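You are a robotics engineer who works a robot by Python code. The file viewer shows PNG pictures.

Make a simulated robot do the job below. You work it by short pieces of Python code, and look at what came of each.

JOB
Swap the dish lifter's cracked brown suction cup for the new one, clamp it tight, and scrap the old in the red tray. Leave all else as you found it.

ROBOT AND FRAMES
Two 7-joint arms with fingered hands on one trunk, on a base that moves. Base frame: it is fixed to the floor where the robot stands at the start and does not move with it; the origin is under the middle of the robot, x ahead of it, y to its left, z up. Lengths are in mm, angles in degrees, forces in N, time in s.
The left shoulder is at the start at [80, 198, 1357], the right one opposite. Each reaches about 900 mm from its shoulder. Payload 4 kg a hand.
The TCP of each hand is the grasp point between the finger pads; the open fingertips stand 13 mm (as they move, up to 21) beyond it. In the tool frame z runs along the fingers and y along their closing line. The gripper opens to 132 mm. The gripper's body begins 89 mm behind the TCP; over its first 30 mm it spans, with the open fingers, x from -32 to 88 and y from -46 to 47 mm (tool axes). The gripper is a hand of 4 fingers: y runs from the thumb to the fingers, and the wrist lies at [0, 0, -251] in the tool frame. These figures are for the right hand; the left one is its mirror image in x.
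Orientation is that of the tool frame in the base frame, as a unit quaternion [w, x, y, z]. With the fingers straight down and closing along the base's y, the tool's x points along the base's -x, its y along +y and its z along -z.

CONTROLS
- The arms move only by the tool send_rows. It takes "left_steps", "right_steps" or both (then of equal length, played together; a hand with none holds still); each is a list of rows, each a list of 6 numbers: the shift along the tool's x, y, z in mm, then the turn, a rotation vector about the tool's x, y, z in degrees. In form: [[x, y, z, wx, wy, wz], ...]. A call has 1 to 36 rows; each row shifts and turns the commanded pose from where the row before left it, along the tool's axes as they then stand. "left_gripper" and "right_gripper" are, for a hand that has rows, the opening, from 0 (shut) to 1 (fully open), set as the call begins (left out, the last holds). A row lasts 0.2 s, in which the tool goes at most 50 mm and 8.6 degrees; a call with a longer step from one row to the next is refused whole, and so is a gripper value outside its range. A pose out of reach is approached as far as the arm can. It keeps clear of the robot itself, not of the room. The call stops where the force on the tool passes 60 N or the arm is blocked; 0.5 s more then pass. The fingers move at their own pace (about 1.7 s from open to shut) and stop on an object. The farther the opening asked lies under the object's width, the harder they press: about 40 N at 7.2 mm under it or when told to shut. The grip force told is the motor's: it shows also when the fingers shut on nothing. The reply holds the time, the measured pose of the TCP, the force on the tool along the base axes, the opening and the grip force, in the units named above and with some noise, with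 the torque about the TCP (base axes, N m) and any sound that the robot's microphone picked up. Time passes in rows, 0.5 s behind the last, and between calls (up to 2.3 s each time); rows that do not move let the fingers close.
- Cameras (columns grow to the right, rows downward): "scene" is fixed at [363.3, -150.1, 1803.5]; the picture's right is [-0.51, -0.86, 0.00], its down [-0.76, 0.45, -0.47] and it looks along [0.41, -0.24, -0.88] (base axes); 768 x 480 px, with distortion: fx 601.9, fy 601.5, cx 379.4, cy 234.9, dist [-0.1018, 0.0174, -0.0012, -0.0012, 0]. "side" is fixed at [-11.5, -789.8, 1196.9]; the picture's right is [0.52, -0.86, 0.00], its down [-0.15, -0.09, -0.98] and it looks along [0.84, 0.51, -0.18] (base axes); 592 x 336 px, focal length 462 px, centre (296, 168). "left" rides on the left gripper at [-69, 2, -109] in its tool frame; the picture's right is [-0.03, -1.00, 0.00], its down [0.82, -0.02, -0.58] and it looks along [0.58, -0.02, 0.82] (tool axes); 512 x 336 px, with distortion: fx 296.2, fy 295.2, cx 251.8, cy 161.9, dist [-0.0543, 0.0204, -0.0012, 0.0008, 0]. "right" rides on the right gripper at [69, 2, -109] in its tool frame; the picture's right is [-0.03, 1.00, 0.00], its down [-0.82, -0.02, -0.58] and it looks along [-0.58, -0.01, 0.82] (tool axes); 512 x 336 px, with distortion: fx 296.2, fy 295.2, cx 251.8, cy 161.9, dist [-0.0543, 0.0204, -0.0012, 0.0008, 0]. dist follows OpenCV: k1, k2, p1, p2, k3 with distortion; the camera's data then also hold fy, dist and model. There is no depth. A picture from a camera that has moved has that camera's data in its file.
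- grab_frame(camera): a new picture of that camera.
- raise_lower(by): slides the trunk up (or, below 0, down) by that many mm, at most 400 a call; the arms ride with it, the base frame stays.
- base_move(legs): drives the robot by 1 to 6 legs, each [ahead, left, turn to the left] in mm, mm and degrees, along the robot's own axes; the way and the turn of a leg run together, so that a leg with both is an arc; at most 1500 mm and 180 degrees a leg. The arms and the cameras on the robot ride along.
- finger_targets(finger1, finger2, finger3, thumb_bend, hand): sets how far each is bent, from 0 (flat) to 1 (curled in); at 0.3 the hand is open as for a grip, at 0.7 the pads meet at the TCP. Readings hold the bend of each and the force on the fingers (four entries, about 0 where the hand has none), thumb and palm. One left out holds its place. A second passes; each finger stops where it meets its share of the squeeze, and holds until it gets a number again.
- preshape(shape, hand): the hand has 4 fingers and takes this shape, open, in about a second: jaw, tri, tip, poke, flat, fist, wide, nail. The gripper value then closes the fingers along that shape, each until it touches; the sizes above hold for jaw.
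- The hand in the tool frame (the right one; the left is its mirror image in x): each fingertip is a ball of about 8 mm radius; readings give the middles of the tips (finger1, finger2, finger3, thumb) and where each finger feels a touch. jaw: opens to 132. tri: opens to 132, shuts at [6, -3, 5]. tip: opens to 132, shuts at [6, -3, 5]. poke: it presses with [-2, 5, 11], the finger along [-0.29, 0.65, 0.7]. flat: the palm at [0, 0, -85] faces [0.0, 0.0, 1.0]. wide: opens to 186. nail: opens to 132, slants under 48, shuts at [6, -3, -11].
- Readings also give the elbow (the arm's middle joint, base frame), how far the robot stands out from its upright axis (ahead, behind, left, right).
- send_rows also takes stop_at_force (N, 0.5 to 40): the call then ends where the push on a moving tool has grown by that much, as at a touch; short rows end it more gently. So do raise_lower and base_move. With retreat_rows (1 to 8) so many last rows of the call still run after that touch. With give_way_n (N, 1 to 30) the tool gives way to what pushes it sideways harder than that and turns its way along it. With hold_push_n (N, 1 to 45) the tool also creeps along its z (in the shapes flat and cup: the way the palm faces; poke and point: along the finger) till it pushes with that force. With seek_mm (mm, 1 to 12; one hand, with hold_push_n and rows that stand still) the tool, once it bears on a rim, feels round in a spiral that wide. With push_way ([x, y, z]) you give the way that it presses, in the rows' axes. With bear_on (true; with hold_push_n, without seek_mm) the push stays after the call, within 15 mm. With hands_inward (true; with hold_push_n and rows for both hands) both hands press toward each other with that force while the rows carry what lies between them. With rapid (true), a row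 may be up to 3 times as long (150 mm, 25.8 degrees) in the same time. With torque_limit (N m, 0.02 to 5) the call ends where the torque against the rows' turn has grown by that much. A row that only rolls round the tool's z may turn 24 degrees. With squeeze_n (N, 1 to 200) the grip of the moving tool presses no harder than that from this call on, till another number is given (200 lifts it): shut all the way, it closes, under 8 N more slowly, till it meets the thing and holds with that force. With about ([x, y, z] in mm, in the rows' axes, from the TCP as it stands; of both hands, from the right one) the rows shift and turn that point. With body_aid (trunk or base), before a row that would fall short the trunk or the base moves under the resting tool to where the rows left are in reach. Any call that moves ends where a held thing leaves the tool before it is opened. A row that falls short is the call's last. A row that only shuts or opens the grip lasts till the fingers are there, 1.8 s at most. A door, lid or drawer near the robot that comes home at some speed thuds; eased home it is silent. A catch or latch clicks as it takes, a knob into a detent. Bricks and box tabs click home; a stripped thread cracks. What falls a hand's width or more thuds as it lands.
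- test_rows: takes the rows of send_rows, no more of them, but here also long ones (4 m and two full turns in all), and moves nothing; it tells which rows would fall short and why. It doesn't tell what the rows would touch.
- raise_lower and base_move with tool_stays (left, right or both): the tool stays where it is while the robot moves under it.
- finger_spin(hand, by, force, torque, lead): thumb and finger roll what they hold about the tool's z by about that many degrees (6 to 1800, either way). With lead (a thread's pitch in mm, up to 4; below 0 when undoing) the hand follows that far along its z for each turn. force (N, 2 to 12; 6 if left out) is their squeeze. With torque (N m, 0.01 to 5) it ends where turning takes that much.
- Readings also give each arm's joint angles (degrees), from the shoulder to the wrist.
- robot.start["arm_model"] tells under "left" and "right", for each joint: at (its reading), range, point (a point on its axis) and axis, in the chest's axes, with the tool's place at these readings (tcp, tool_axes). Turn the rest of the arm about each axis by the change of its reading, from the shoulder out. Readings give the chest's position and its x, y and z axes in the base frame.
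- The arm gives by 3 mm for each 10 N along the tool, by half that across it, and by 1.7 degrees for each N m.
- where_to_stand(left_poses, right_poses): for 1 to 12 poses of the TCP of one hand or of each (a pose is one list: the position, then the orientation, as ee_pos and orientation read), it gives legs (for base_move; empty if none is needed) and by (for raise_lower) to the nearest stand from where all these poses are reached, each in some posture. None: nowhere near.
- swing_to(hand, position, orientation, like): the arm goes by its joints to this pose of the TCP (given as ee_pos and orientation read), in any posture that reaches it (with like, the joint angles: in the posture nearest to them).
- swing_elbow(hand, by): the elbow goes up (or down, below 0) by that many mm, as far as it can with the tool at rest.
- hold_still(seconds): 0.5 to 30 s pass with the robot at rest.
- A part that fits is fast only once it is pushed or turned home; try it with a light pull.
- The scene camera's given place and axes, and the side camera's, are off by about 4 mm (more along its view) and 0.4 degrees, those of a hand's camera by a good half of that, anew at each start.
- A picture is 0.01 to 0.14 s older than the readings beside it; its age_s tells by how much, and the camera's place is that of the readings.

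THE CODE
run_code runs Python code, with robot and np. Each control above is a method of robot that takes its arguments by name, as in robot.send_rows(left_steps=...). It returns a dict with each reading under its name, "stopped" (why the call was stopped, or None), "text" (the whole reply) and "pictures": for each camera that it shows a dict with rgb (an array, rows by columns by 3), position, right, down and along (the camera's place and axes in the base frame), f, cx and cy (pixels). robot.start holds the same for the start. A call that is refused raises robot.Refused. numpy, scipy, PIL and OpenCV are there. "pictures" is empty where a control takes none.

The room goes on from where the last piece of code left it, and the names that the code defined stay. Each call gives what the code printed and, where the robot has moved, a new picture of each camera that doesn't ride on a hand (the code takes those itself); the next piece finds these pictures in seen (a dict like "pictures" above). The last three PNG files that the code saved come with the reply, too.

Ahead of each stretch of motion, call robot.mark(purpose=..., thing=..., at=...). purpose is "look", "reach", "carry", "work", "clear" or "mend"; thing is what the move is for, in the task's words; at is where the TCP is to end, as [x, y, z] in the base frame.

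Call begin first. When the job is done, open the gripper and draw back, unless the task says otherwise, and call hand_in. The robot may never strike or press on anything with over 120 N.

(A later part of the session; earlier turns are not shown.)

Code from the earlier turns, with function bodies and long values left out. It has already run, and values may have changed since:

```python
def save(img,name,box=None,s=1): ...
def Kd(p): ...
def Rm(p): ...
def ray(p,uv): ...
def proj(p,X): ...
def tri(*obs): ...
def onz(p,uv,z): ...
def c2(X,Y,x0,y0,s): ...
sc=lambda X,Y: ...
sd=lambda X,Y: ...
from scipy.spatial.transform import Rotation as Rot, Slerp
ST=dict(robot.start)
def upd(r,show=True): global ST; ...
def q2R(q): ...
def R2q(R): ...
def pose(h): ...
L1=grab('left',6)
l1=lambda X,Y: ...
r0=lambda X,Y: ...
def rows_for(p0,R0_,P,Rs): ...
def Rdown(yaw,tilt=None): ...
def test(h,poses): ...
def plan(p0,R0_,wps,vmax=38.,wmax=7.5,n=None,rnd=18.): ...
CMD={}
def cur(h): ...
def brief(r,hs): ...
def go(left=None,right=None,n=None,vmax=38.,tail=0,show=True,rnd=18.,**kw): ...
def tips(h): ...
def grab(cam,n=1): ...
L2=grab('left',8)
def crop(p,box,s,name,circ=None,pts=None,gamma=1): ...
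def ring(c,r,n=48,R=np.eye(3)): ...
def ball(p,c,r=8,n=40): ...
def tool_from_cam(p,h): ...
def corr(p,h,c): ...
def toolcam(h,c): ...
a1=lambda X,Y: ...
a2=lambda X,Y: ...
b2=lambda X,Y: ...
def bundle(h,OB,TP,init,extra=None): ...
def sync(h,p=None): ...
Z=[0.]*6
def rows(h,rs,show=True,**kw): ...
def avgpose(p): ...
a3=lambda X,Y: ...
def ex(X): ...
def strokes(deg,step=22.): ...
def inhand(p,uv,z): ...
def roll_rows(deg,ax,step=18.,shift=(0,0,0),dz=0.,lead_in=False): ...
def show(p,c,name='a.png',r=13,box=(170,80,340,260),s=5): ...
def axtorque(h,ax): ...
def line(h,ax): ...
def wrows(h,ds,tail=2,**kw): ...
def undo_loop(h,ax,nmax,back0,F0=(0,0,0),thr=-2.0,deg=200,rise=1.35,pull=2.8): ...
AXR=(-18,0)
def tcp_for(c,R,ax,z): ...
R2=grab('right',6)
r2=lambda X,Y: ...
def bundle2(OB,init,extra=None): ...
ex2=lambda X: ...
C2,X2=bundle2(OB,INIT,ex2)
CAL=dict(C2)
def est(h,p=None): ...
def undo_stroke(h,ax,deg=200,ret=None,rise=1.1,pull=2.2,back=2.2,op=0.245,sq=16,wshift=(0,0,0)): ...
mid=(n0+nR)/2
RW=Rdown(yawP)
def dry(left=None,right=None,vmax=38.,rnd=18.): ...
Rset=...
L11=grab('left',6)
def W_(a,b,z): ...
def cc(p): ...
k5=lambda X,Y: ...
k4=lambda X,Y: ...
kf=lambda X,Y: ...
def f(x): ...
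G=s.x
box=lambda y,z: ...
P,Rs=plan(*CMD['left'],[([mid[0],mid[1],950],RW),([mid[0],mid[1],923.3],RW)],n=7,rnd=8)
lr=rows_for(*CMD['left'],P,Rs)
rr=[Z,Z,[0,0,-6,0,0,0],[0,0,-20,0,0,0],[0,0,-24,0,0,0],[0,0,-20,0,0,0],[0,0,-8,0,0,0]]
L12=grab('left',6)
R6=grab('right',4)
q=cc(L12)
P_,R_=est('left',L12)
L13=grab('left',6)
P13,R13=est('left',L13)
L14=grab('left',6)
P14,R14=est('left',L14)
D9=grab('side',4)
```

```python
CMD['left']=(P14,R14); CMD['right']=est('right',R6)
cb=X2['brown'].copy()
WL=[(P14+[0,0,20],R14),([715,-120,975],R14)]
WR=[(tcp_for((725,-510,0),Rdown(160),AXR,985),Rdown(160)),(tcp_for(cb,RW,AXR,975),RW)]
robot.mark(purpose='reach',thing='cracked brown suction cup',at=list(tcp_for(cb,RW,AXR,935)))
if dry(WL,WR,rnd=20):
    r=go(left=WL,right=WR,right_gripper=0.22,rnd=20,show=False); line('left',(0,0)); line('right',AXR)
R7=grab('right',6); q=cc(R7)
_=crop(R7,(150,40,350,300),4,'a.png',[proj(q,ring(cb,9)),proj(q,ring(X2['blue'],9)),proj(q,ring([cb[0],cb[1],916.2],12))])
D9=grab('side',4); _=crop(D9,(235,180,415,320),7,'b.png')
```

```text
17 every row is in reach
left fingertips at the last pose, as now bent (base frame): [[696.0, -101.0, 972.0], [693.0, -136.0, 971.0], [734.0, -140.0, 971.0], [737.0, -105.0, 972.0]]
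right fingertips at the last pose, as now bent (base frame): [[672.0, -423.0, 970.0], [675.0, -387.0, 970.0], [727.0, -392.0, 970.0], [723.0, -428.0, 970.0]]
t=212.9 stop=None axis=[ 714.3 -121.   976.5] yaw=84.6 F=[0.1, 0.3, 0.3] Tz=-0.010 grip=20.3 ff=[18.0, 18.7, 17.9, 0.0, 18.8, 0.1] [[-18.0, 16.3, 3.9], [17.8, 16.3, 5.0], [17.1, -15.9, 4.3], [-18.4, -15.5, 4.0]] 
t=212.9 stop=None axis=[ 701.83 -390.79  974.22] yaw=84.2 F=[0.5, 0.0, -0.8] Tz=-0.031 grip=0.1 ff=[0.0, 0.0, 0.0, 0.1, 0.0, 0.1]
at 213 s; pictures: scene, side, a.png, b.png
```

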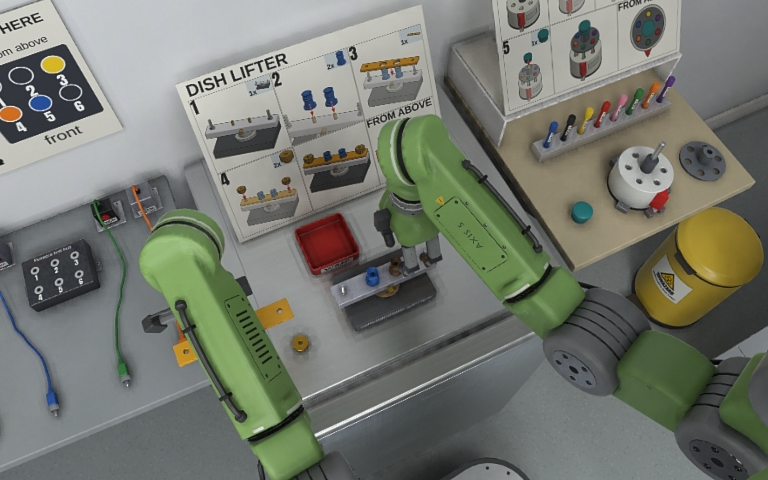

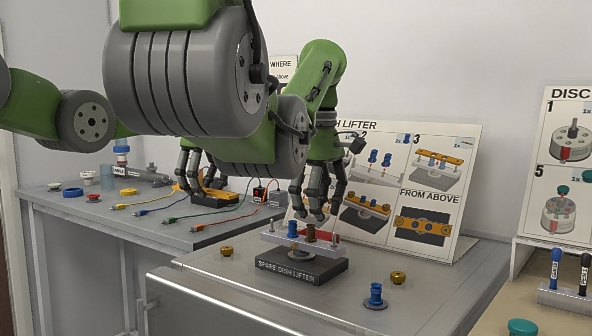

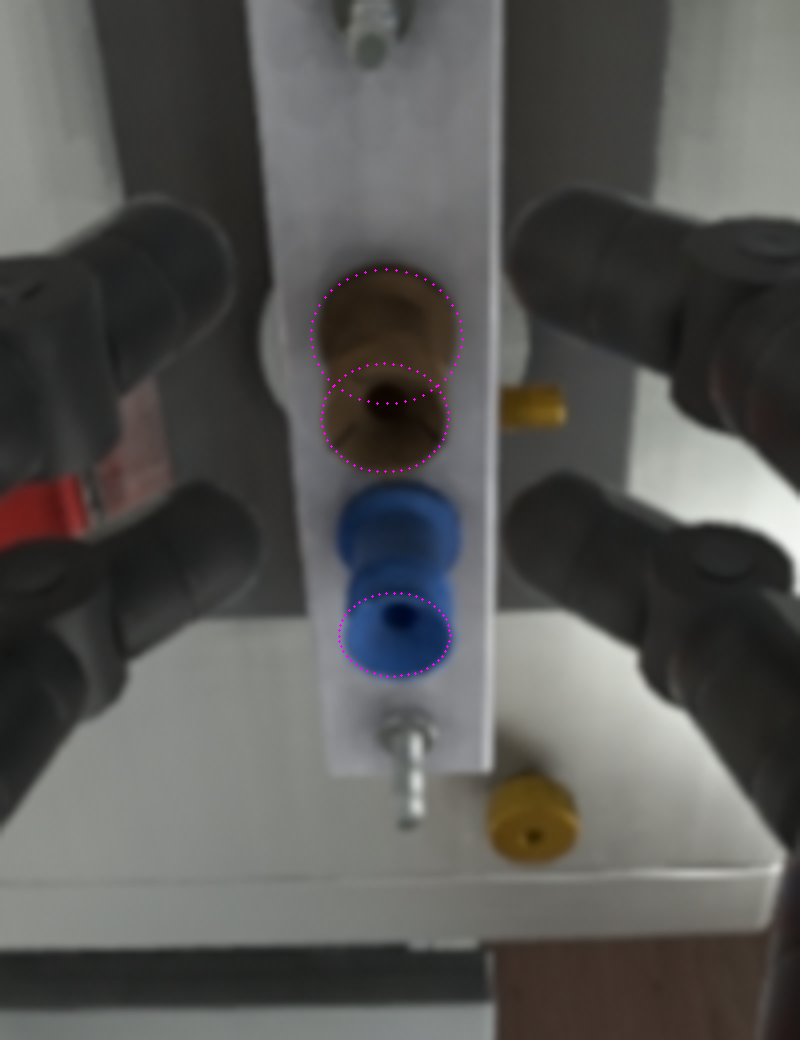

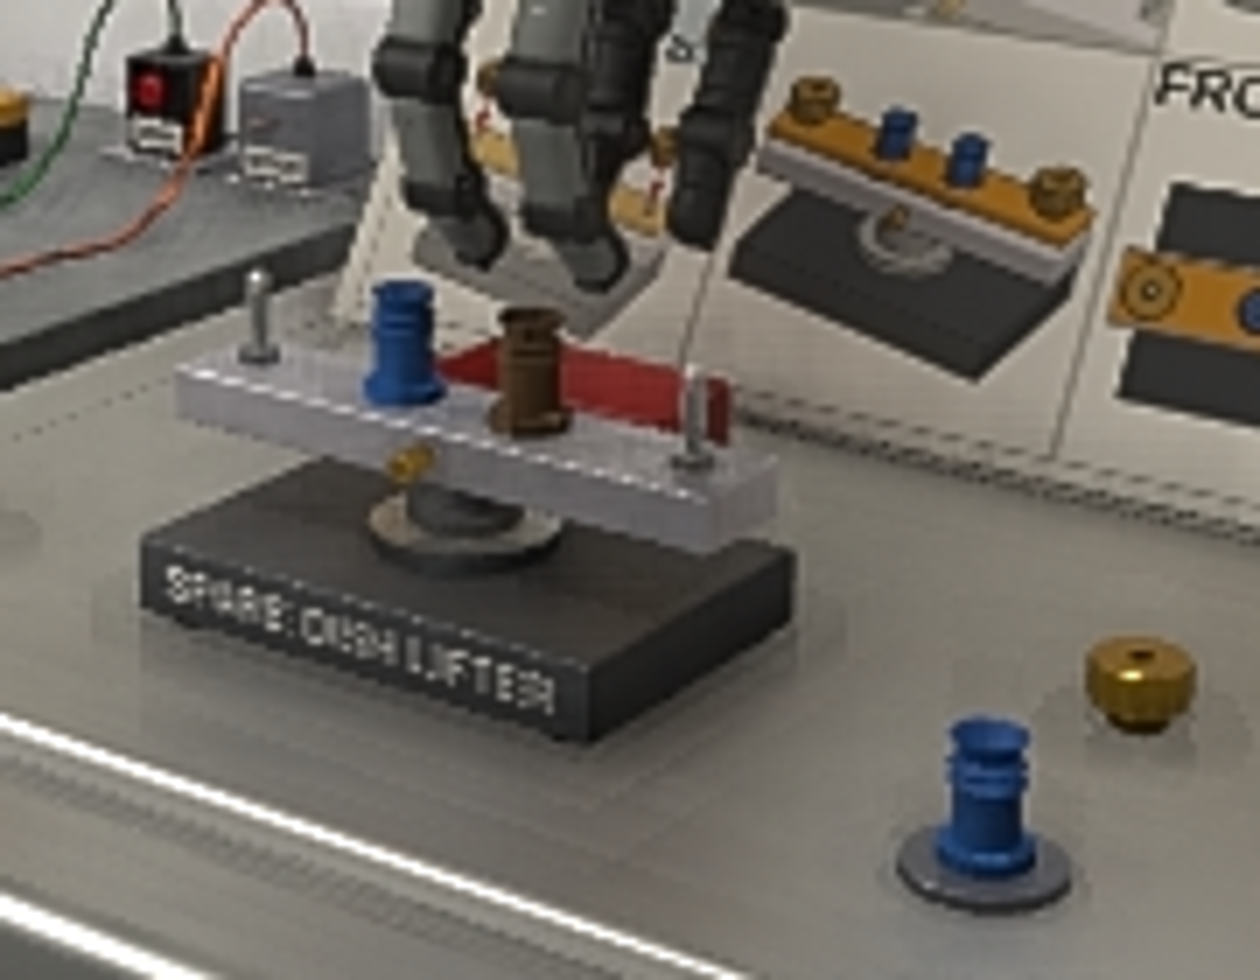

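```python
CMD['right']=est('right',R7)
r=go(right=[(tcp_for(cb,RW,AXR,950),RW),(tcp_for(cb,RW,AXR,931.5),RW)],right_gripper=0.2,n=6,rnd=6,show=False); line('right',AXR)
R8=grab('right',4); _=show(R8,cb,r=9,box=(170,80,340,280),s=4.5)
P_,R_=est('right',R8); e=R_.T@(cb-P_)-[-18,0,-9.3]; print(e)
if np.abs(e).max()<2.5:
    r=rows('right',[[e[0],e[1],0.7*e[2],0,0,0],Z,Z,Z,Z],right_gripper=0.0,squeeze_n=20)
    R9=grab('right',6); _=show(R9,cb,'b.png',r=9,box=(170,80,340,280),s=4.5)
```

```text
t=214.4 stop=None axis=[ 700.83 -390.59  931.37] yaw=84.2 F=[0.3, -1.0, 0.7] Tz=0.017 grip=0.1 ff=[0.0, 0.0, 0.1, 0.0, 0.0, 0.0]  
tcp [ 699.59 -407.46  931.55] thing in tool [-17.36  -0.46  -9.15]
[ 0.64 -0.46  0.15]
t 216.6 stopped: None
   right_ee_pos: [699.4, -408.6, 932.0]
   right_orientation: [0.001, -0.67, 0.742, 0.002]
   right_force: [-0.7, -0.1, -0.2]
   right_mean force: [0.06, -0.09, 0.0]
   right_wrist_torque: [0.01, -0.01, -0.01]
   right_gripper_width: 5.5
   right_finger_force: 19.8
   right_bend: [0.72, 0.67, 0.68, 0.71]
   right_finger forces: [0.0, 17.5, 18.0, 0.0, 0.0, 0.0]
   right_fingertips: [[18.9, 5.5, 3.7], [-18.0, 13.3, 4.5], [-18.6, -11.5, 4.2], [17.9, -4.8, 4.3]]
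   right_touch: [-, [-18.1, 8.9, 3.5], [-19.2, -6.9, 4.2], -]
   right_joint angles: [-15.0, -1.0, 47.8, 62.8, 125.5, 140.9, -33.9]
   right joints allow a turn about the tool's z of: [220.0, -150.0]
tcp [ 699.69 -408.03  931.66] thing in tool [-17.91  -0.38  -9.03]
at 217 s; pictures: scene, side, a.png, b.png
```

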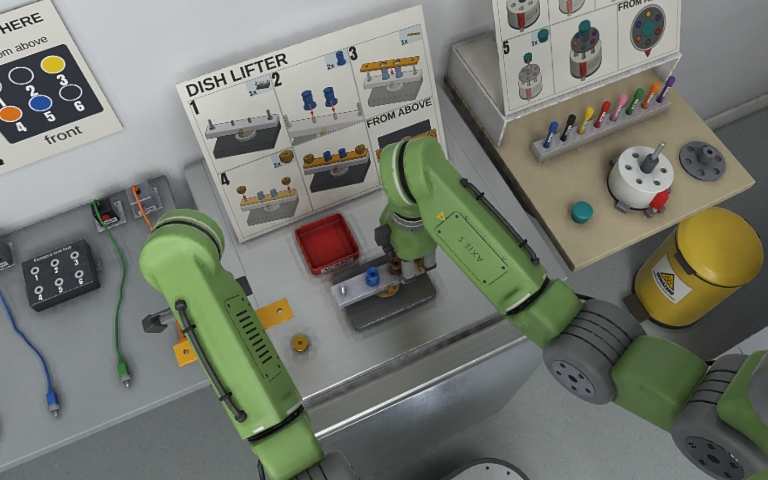

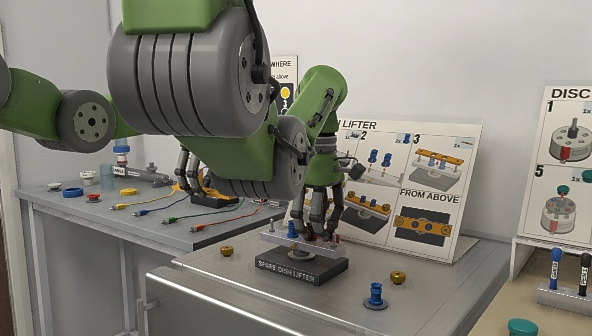

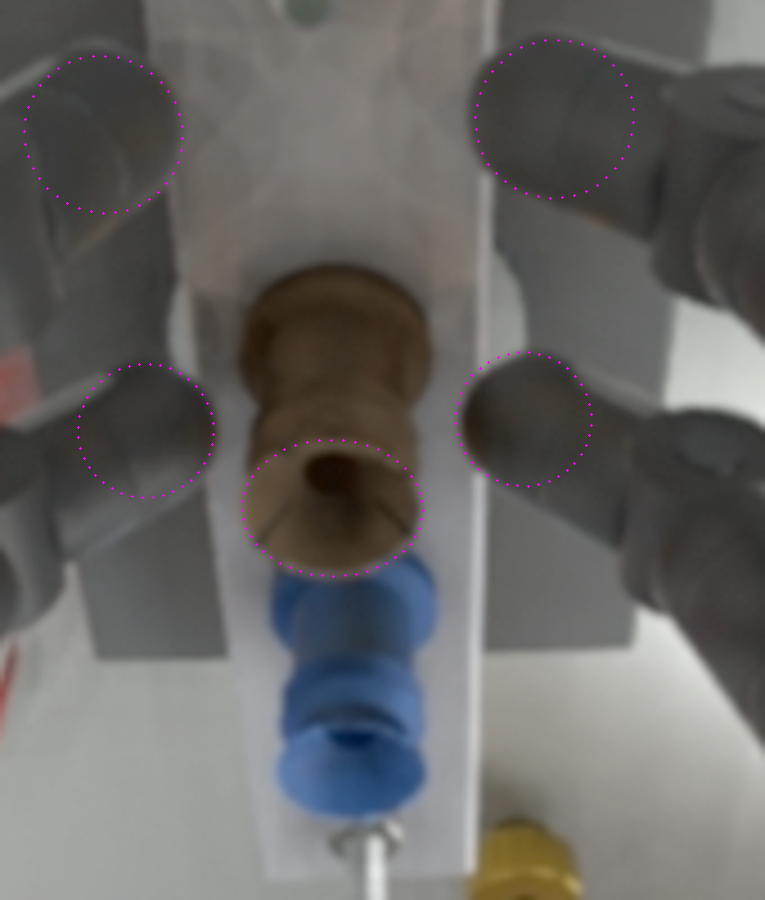

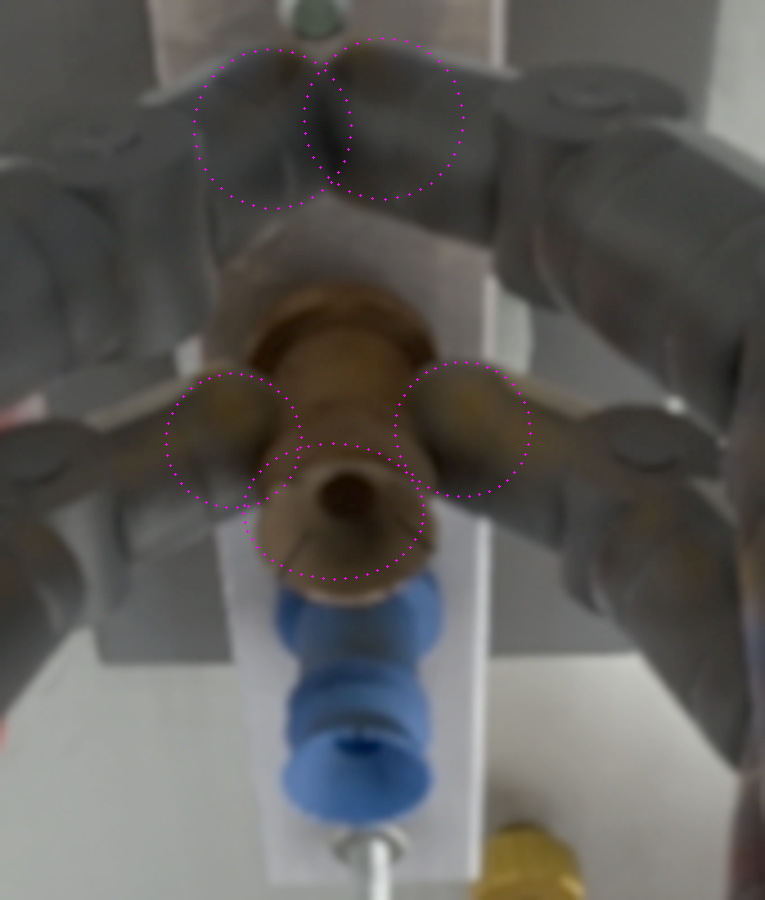

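```python
robot.mark(purpose='carry',thing='cracked brown suction cup, to the red tray',at=[825,-340,872])
r=wrows('right',[(0,0,4)]*6,tail=0,stop_at_force=15,show=False); line('right',AXR)
R10=grab('right',6); q=cc(R10); print(est('right',R10)[0])
_=crop(R10,(190,80,310,240),6,'a.png',[proj(q,ring([cb[0],cb[1],912.3],3)),proj(q,ring([cb[0],cb[1],922.3],3))],gamma=0.7)
D9=grab('side',6); _=crop(D9,(255,200,355,270),12,'b.png')
# tray from the left camera's earlier views
qa,qb=cc(L2),cc(L11); q1=corr(L1,'left',CAL['left'])
print('tray near-right rim',tri((qb,kf(858,148)),(q1,kf(540,148))),'near-left',tri((qa,kf(872,68)),(q1,kf(303,120))))
print([onz(qa,kf(*a),868) for a in [(872,68),(1163,92),(1052,340)]],[onz(qb,kf(*a),868) for a in [(858,148),(1130,160)]])
```

```text
t=218.2 stop=None axis=[ 700.53 -390.19  956.97] yaw=84.2 F=[-0.5, -0.6, -0.2] Tz=-0.008 grip=19.5 ff=[0.1, 17.6, 18.8, 0.0, 0.1, 0.0] [None, [-18.3, 9.2, 4.3], [-19.0, -8.6, 4.5], None] 
[ 698.62 -407.92  957.03]
tray near-right rim (array([ 778.69, -364.54,  874.25]), [0.3, 0.3]) near-left (array([ 785.41, -278.  ,  868.07]), [0.1, 0.1])
[array([ 785.53, -277.92,  868.  ]), array([ 872.5 , -289.55,  868.  ]), array([ 864.07, -374.67,  868.  ])] [array([ 780.58, -366.83,  868.  ]), array([ 864.68, -374.88,  868.  ])]
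at 218 s; pictures: scene, side, a.png, b.png
```

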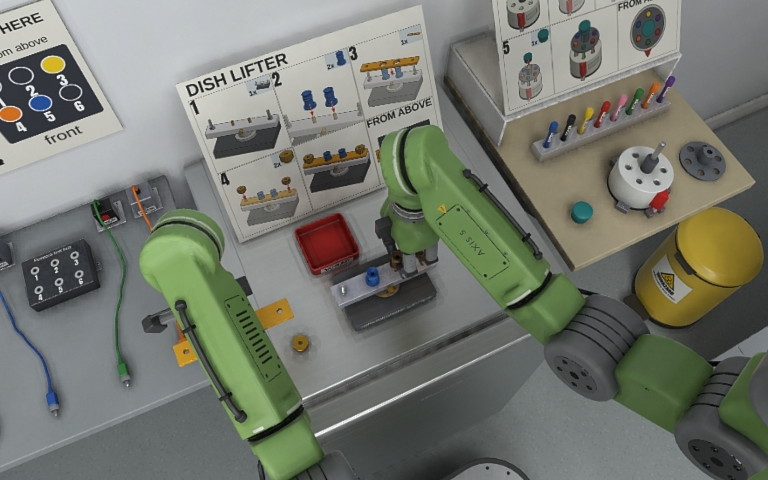

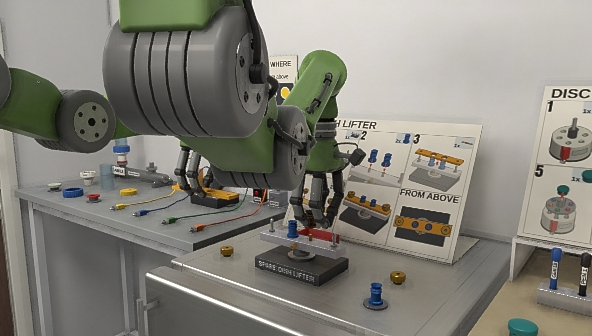

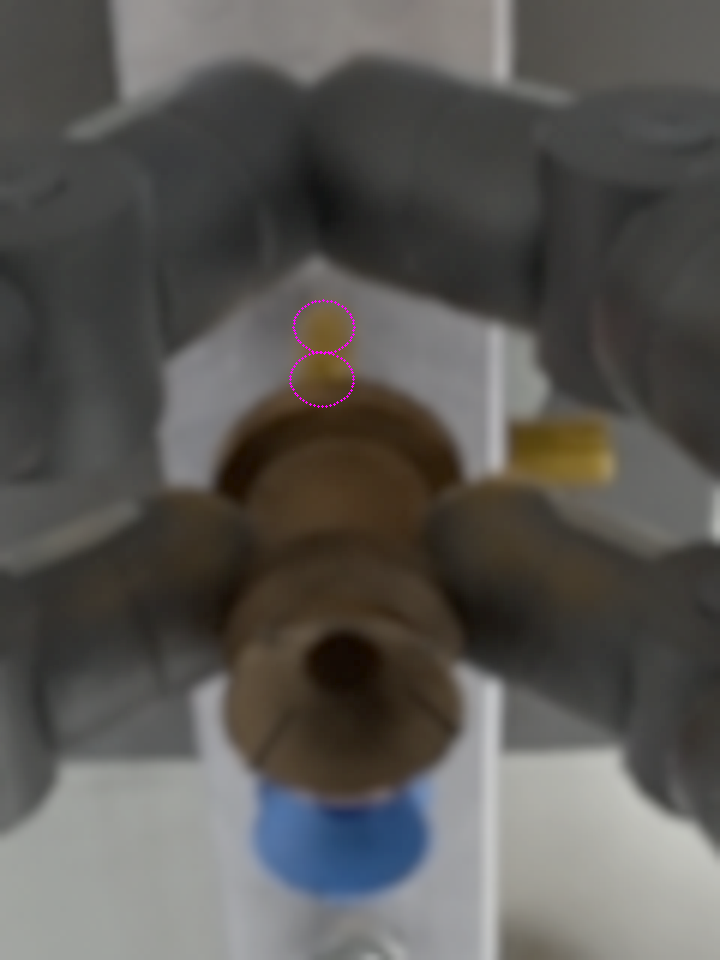

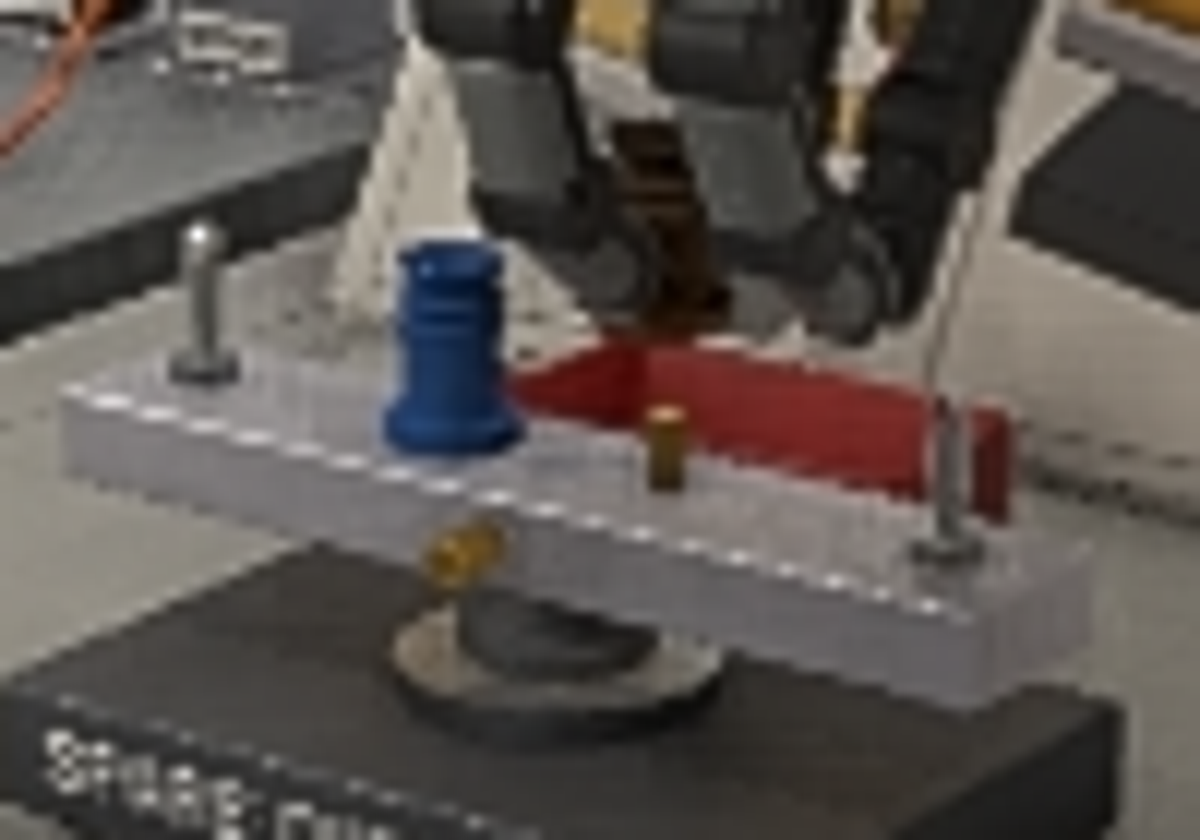

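```python
CMD['right']=est('right',R10)
tr=np.array([826.,-314,0])
WR=[(tcp_for((735,-380,0),RW,AXR,970),RW),(tcp_for(tr,RW,AXR,940),RW),(tcp_for(tr,RW,AXR,892),RW)]
if dry(right=WR,rnd=25):
    r=go(right=WR,rnd=25,show=False); line('right',AXR); print(ST['right_joint angles'])
R11=grab('right',3); save(R11['rgb'],'a.png',None,2.2)
```

```text
8 every row is in reach
right fingertips at the last pose, as now bent (base frame): [[819.0, -350.0, 887.0], [814.0, -313.0, 887.0], [839.0, -316.0, 887.0], [829.0, -351.0, 887.0]]
t=220.2 stop=None axis=[ 827.65 -313.58  889.78] yaw=84.7 F=[0.7, 0.1, 0.6] Tz=0.022 grip=19.8 ff=[0.0, 17.6, 19.8, 0.1, 0.0, 0.0] [None, [-18.3, 9.1, 3.1], [-18.5, -8.2, 3.8], None] 
[-19.3, 47.3, 7.3, 34.2, 145.6, 107.3, -9.7]
at 220 s; pictures: scene, side, a.png
```

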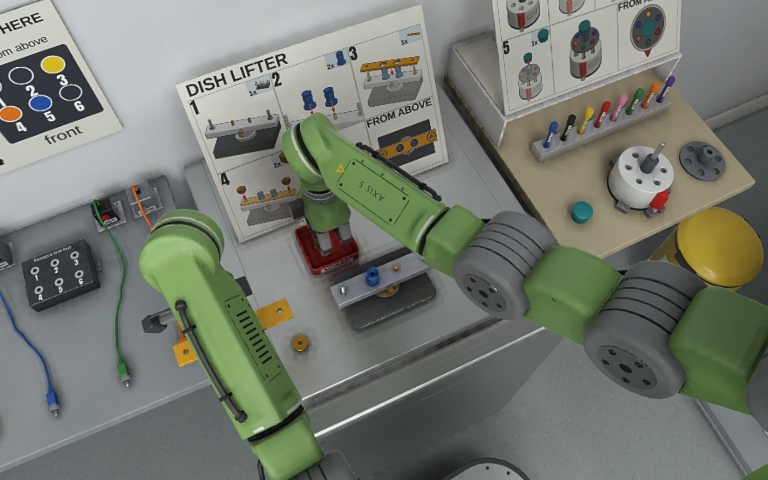

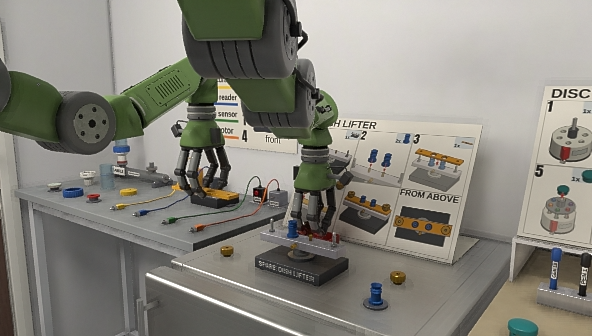

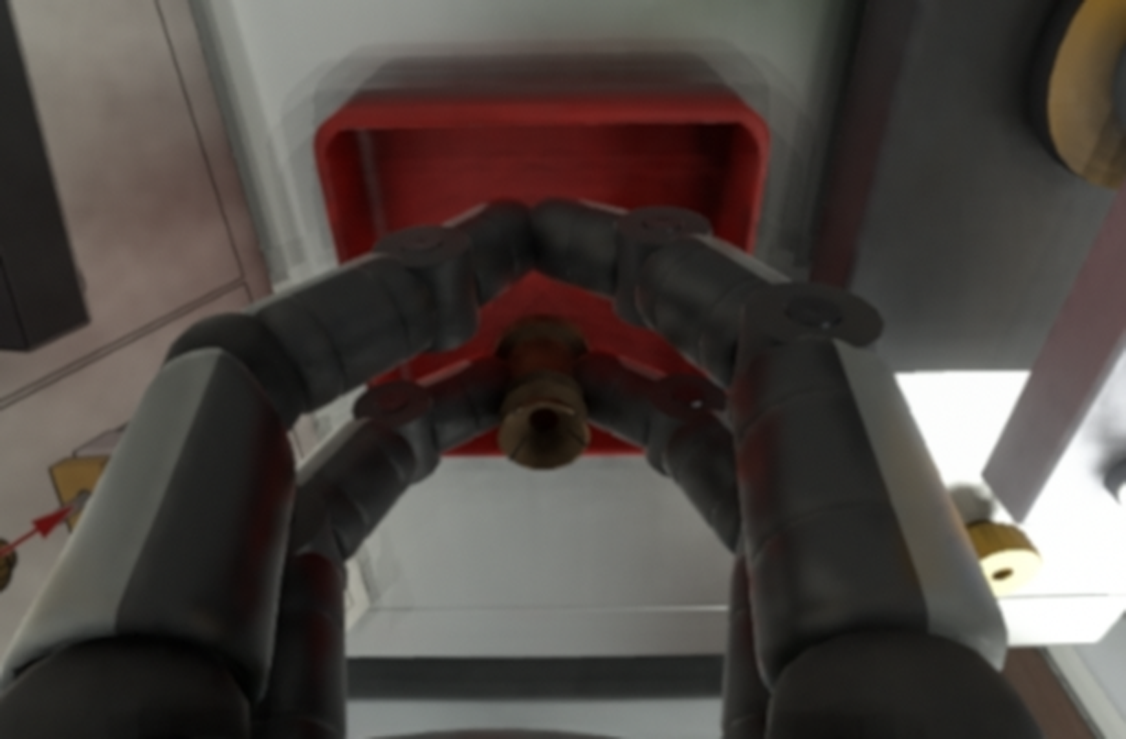

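```python
r=wrows('right',[(-1,0,-5),(0,0,-5),(0,0,-5),(0,0,-4)],tail=0,stop_at_force=2,show=False); line('right',AXR)
cn=X2['new'].copy()
robot.mark(purpose='clear',thing='cracked brown suction cup',at=list(tcp_for(tr,RW,AXR,925)))
r=rows('right',[Z,Z,[0,0,-5,0,0,0],[0,0,-15,0,0,0],[0,0,-25,0,0,0]],right_gripper=0.2,show=False); line('right',AXR)
R12=grab('right',1); CMD['right']=est('right',R12)
robot.mark(purpose='reach',thing='new blue suction cup',at=list(tcp_for(cn,RW,AXR,875)))
WR=[(tcp_for((805,-345,0),RW,AXR,980),RW),(tcp_for((680,-495,0),RW,AXR,980),RW),(tcp_for(cn,RW,AXR,950),RW),(tcp_for(cn,RW,AXR,912),RW)]
if dry(right=WR,rnd=25):
    r=go(right=WR,rnd=25,right_gripper=0.22,show=False); line('right',AXR); print(ST['right_joint angles'])
R13p=grab('right',6); q=cc(R13p)
save(R12['rgb'],'a.png',None,2)
_=crop(R13p,(180,70,320,230),6,'b.png',[proj(q,ring(cn,9)),proj(q,ring(cn-[0,0,24.6],12))])
_=crop(R6,(185,170,255,240),10,'c.png',[proj(cc(R6),ring(cn,9))])
```

```text
t=222.1 stop=None axis=[ 825.75 -313.58  870.9 ] yaw=84.7 F=[0.6, -0.2, 0.5] Tz=0.041 grip=20.0 ff=[0.1, 17.9, 20.4, 0.0, 0.0, 0.1] [None, [-17.2, 9.3, 5.5], [-19.0, -8.0, 3.3], None] 
t=224.2 stop=None axis=[ 826.85 -313.68  916.63] yaw=84.7 F=[0.5, -0.4, 0.1] Tz=0.010 grip=0.0 ff=[0.0, 0.0, 0.0, 0.0, 0.0, 0.0]  
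12 every row is in reach
right fingertips at the last pose, as now bent (base frame): [[615.0, -577.0, 909.0], [619.0, -541.0, 908.0], [662.0, -546.0, 908.0], [657.0, -581.0, 909.0]]
t=227.7 stop=None axis=[ 637.53 -543.19  912.49] yaw=84.2 F=[0.0, 0.1, 0.2] Tz=0.010 grip=0.0 ff=[0.1, 0.0, 0.0, 0.1, 0.0, 0.0]  
[5.7, -19.9, 55.6, 75.5, 122.1, 144.9, -57.7]
at 228 s; pictures: scene, side, a.png, b.png, c.png
```

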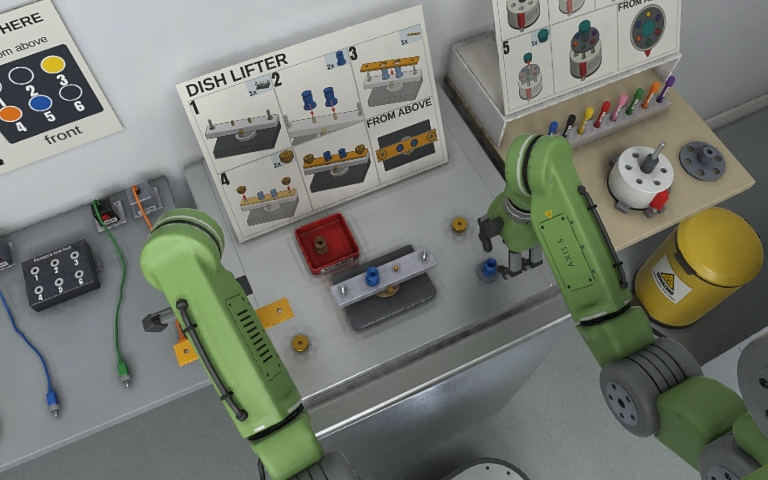

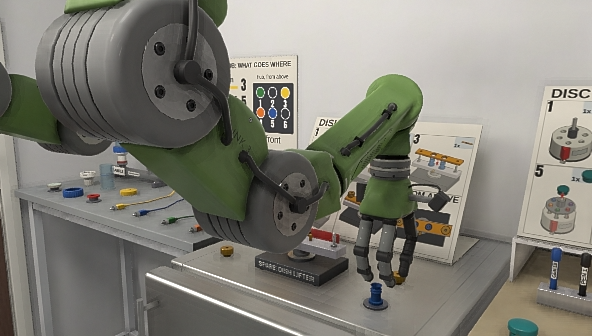

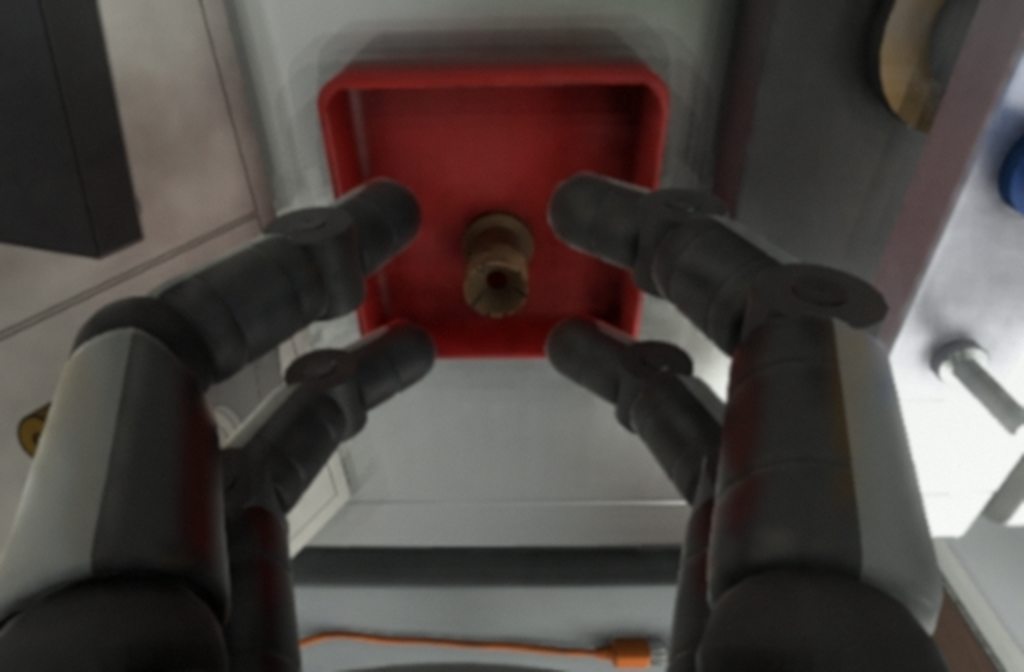

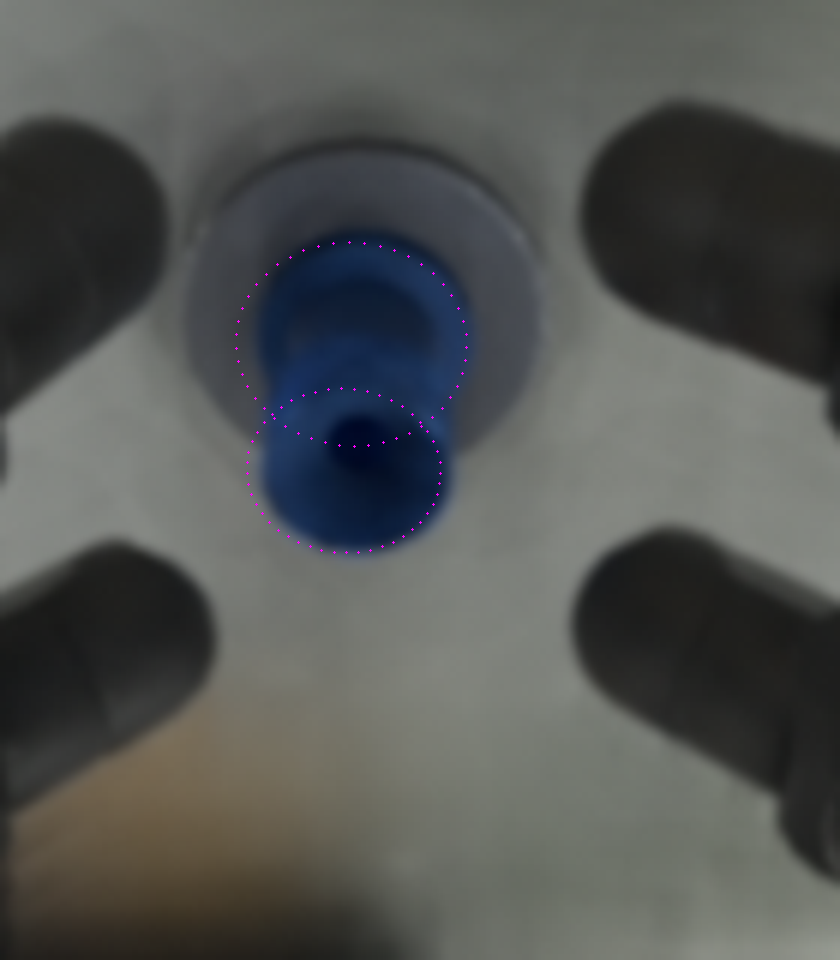

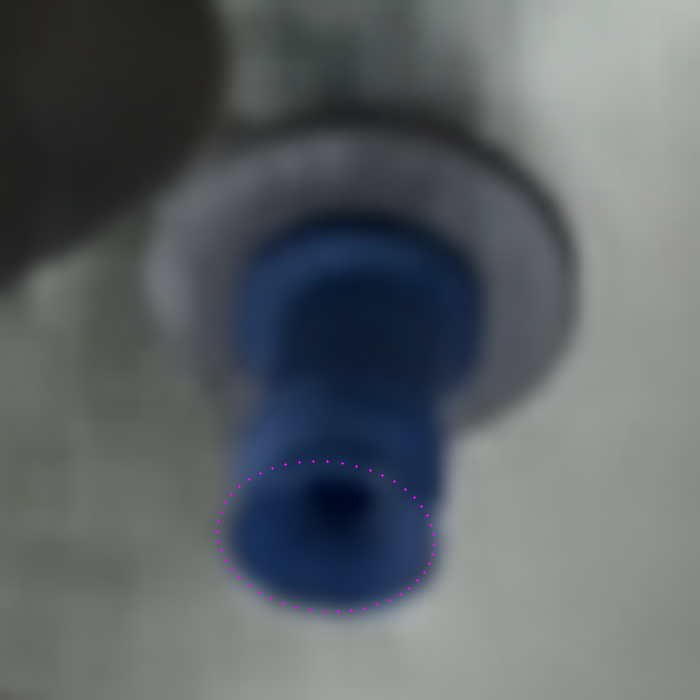

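```python
cn,res=tri((cc(R13p),c2(358,476,180,70,6)),(cc(R6),c2(335,540,185,170,10)),(cc(R2),c2(238,442,55,20,8))); print(cn,res)
CMD['right']=est('right',R13p)
zt=cn[2]-9.3
r=go(right=[(tcp_for(cn,RW,AXR,895),RW),(tcp_for(cn,RW,AXR,zt),RW)],right_gripper=0.2,n=6,rnd=6,show=False); line('right',AXR)
R14p=grab('right',6); _=show(R14p,cn,r=9,box=(170,80,340,280),s=4.5)
```

```text
[ 641.44 -544.14  883.24] [1.1, 0.7, 0.7]
t=229.3 stop=None axis=[ 644.03 -543.99  873.89] yaw=84.2 F=[0.0, 0.2, 0.9] Tz=-0.010 grip=0.1 ff=[0.0, 0.0, 0.0, 0.0, 0.0, 0.0]  
tcp [ 642.58 -561.14  874.27] thing in tool [-16.77   2.87  -9.01]
at 229 s; pictures: scene, side, a.png
```

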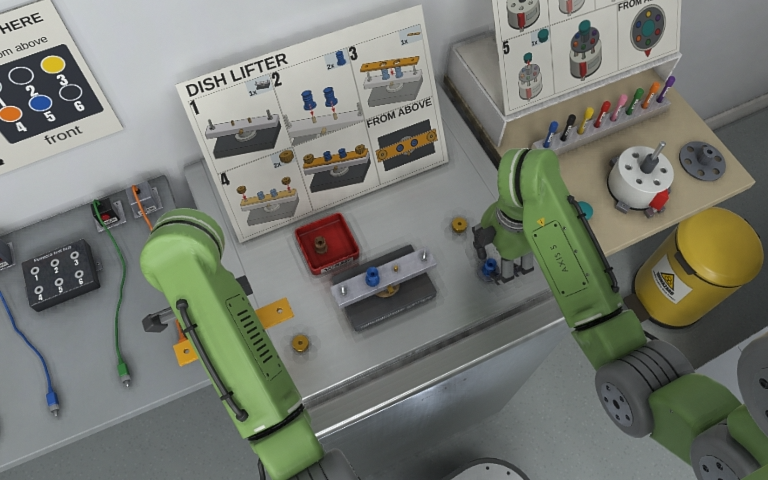

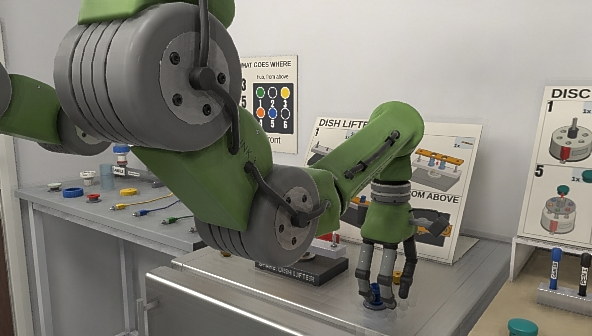

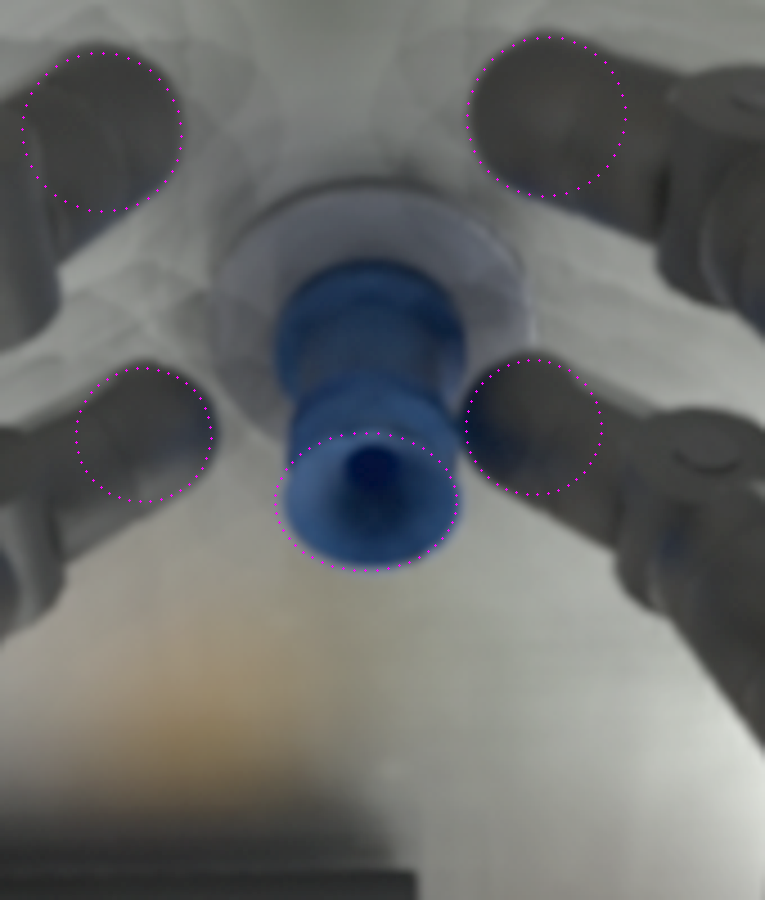

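```python
def blue_u(p,v0,v1):
    im=p['rgb'][v0:v1,215:285].astype(float); m=np.clip(im[...,2]-im[...,0]-15,0,15); return 215+(m.sum(0)*np.arange(70)).sum()/m.sum()
r=rows('right',[[0.8,2.0,0,0,0,0],[0.5,1.2,0,0,0,0]],show=False); line('right',AXR)
R15=grab('right',4); _=show(R15,cn,r=9,box=(170,80,340,280),s=4.5)
u=blue_u(R15,186,198); t=inhand(R15,(u,192.),-9.0); print(u,t)
if abs(t[1])<1.2:
    r=rows('right',[Z,Z,Z,Z,Z],right_gripper=0.0,squeeze_n=20)
    R16=grab('right',6); _=show(R16,cn,'b.png',r=9,box=(170,80,340,280),s=4.5)
```

```text
t=230.0 stop=None axis=[ 641.13 -544.39  875.32] yaw=84.2 F=[0.2, 0.2, 0.7] Tz=0.003 grip=0.1 ff=[0.0, 0.0, 0.0, 0.1, 0.0, 0.0]  
tcp [ 639.23 -562.05  875.07] thing in tool [-18.01  -0.35  -8.23]
244.29765647327807 [-16.95  -0.02  -9.  ]
t 232.2 stopped: None
   right_ee_pos: [638.9, -562.6, 875.5]
   right_orientation: [-0.003, -0.67, 0.742, 0.0]
   right_force: [-0.3, 0.1, -0.1]
   right_mean force: [0.11, 0.2, -0.05]
   right_wrist_torque: [0.02, 0.0, 0.0]
   right_gripper_width: 3.2
   right_finger_force: 19.9
   right_bend: [0.71, 0.68, 0.67, 0.71]
   right_finger forces: [0.0, 17.1, 17.4, 0.0, 0.0, 0.1]
   right_fingertips: [[18.8, 6.2, 3.8], [-17.5, 12.2, 4.9], [-16.9, -14.0, 4.6], [18.3, -3.7, 3.5]]
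   right_touch: [-, [-17.0, 8.5, 4.4], [-18.9, -9.0, 3.4], -]
   right_joint angles: [5.8, -16.5, 46.8, 76.4, 128.8, 135.9, -51.1]
   right joints allow a turn about the tool's z of: [230.0, -130.0]
tcp [ 638.78 -562.35  875.12] thing in tool [-18.36  -0.76  -8.19]
at 232 s; pictures: scene, side, a.png, b.png
```

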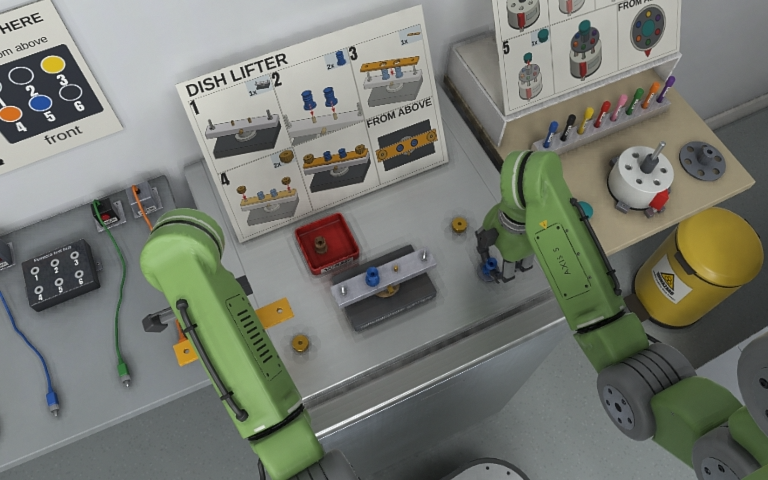

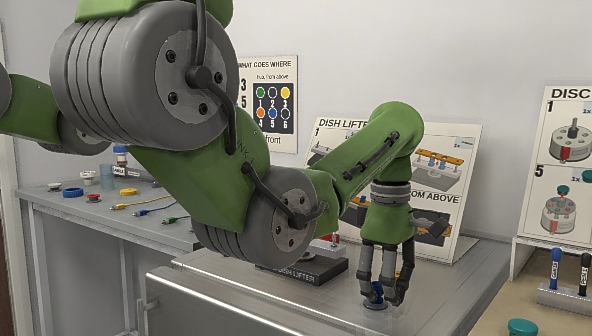

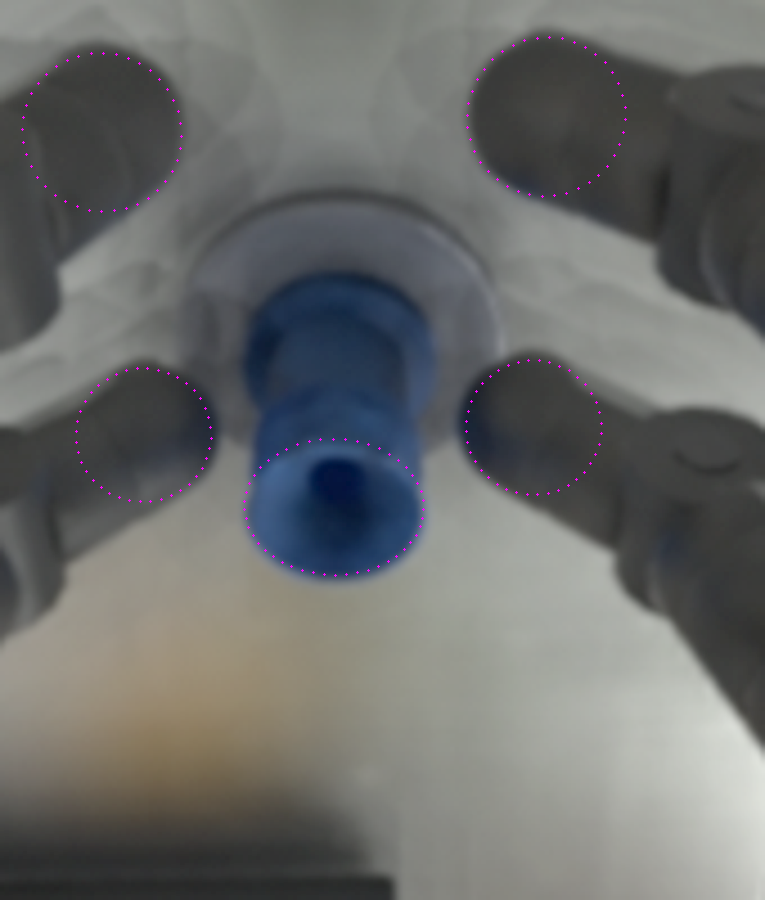

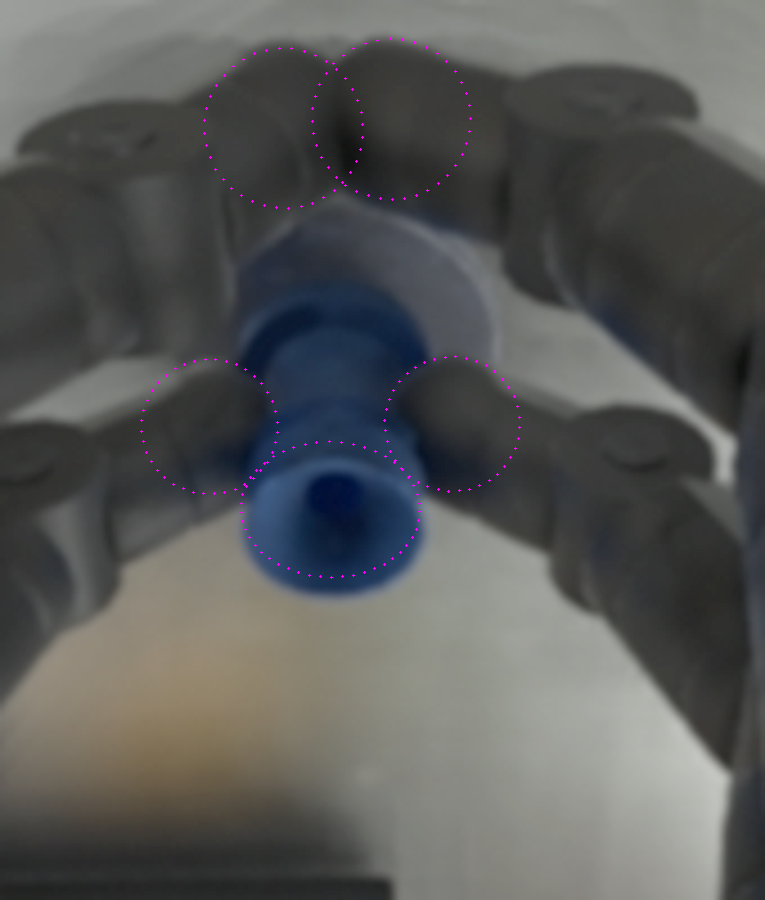

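```python
robot.mark(purpose='carry',thing='new blue suction cup, onto the spigot',at=list(tcp_for(cb,RW,AXR,929)))
P_,R_=est('right',R16)
r=wrows('right',[(0,0,4)]*5,tail=0,stop_at_force=12,show=False); line('right',AXR)
if not r['stopped']:
    CMD['right']=(P_+[0,0,20],R_)
    WR=[(tcp_for(cn+[5,12,0],RW,AXR,965),RW),(tcp_for(cb,RW,AXR,975),RW),(tcp_for(cb,RW,AXR,952),RW)]
    r=go(right=WR,rnd=15,tail=2,show=False); line('right',AXR)
R17=grab('right',8); q=cc(R17); print(est('right',R17)[0])
_=crop(R17,(190,80,310,240),6,'a.png',[proj(q,ring([cb[0],cb[1],912.3],2.8))],gamma=0.7)
D9=grab('side',6); _=crop(D9,(255,200,400,320),8,'b.png')
```

```text
t=233.6 stop=None axis=[ 639.53 -545.09  894.12] yaw=84.2 F=[1.0, 0.0, 0.0] Tz=0.018 grip=20.2 ff=[0.0, 17.1, 17.5, 0.0, 0.1, 0.1] [None, [-17.1, 7.7, 3.8], [-19.5, -9.5, 2.6], None] 
t=235.9 stop=None axis=[ 701.53 -387.58  953.18] yaw=84.5 F=[1.0, 0.1, -1.0] Tz=0.038 grip=19.2 ff=[0.0, 18.2, 17.4, 0.1, 0.0, 0.0] [None, [-18.4, 7.9, 3.4], [-19.0, -8.8, 3.3], None] 
[ 699.58 -405.57  952.74]
at 236 s; pictures: scene, side, a.png, b.png
```

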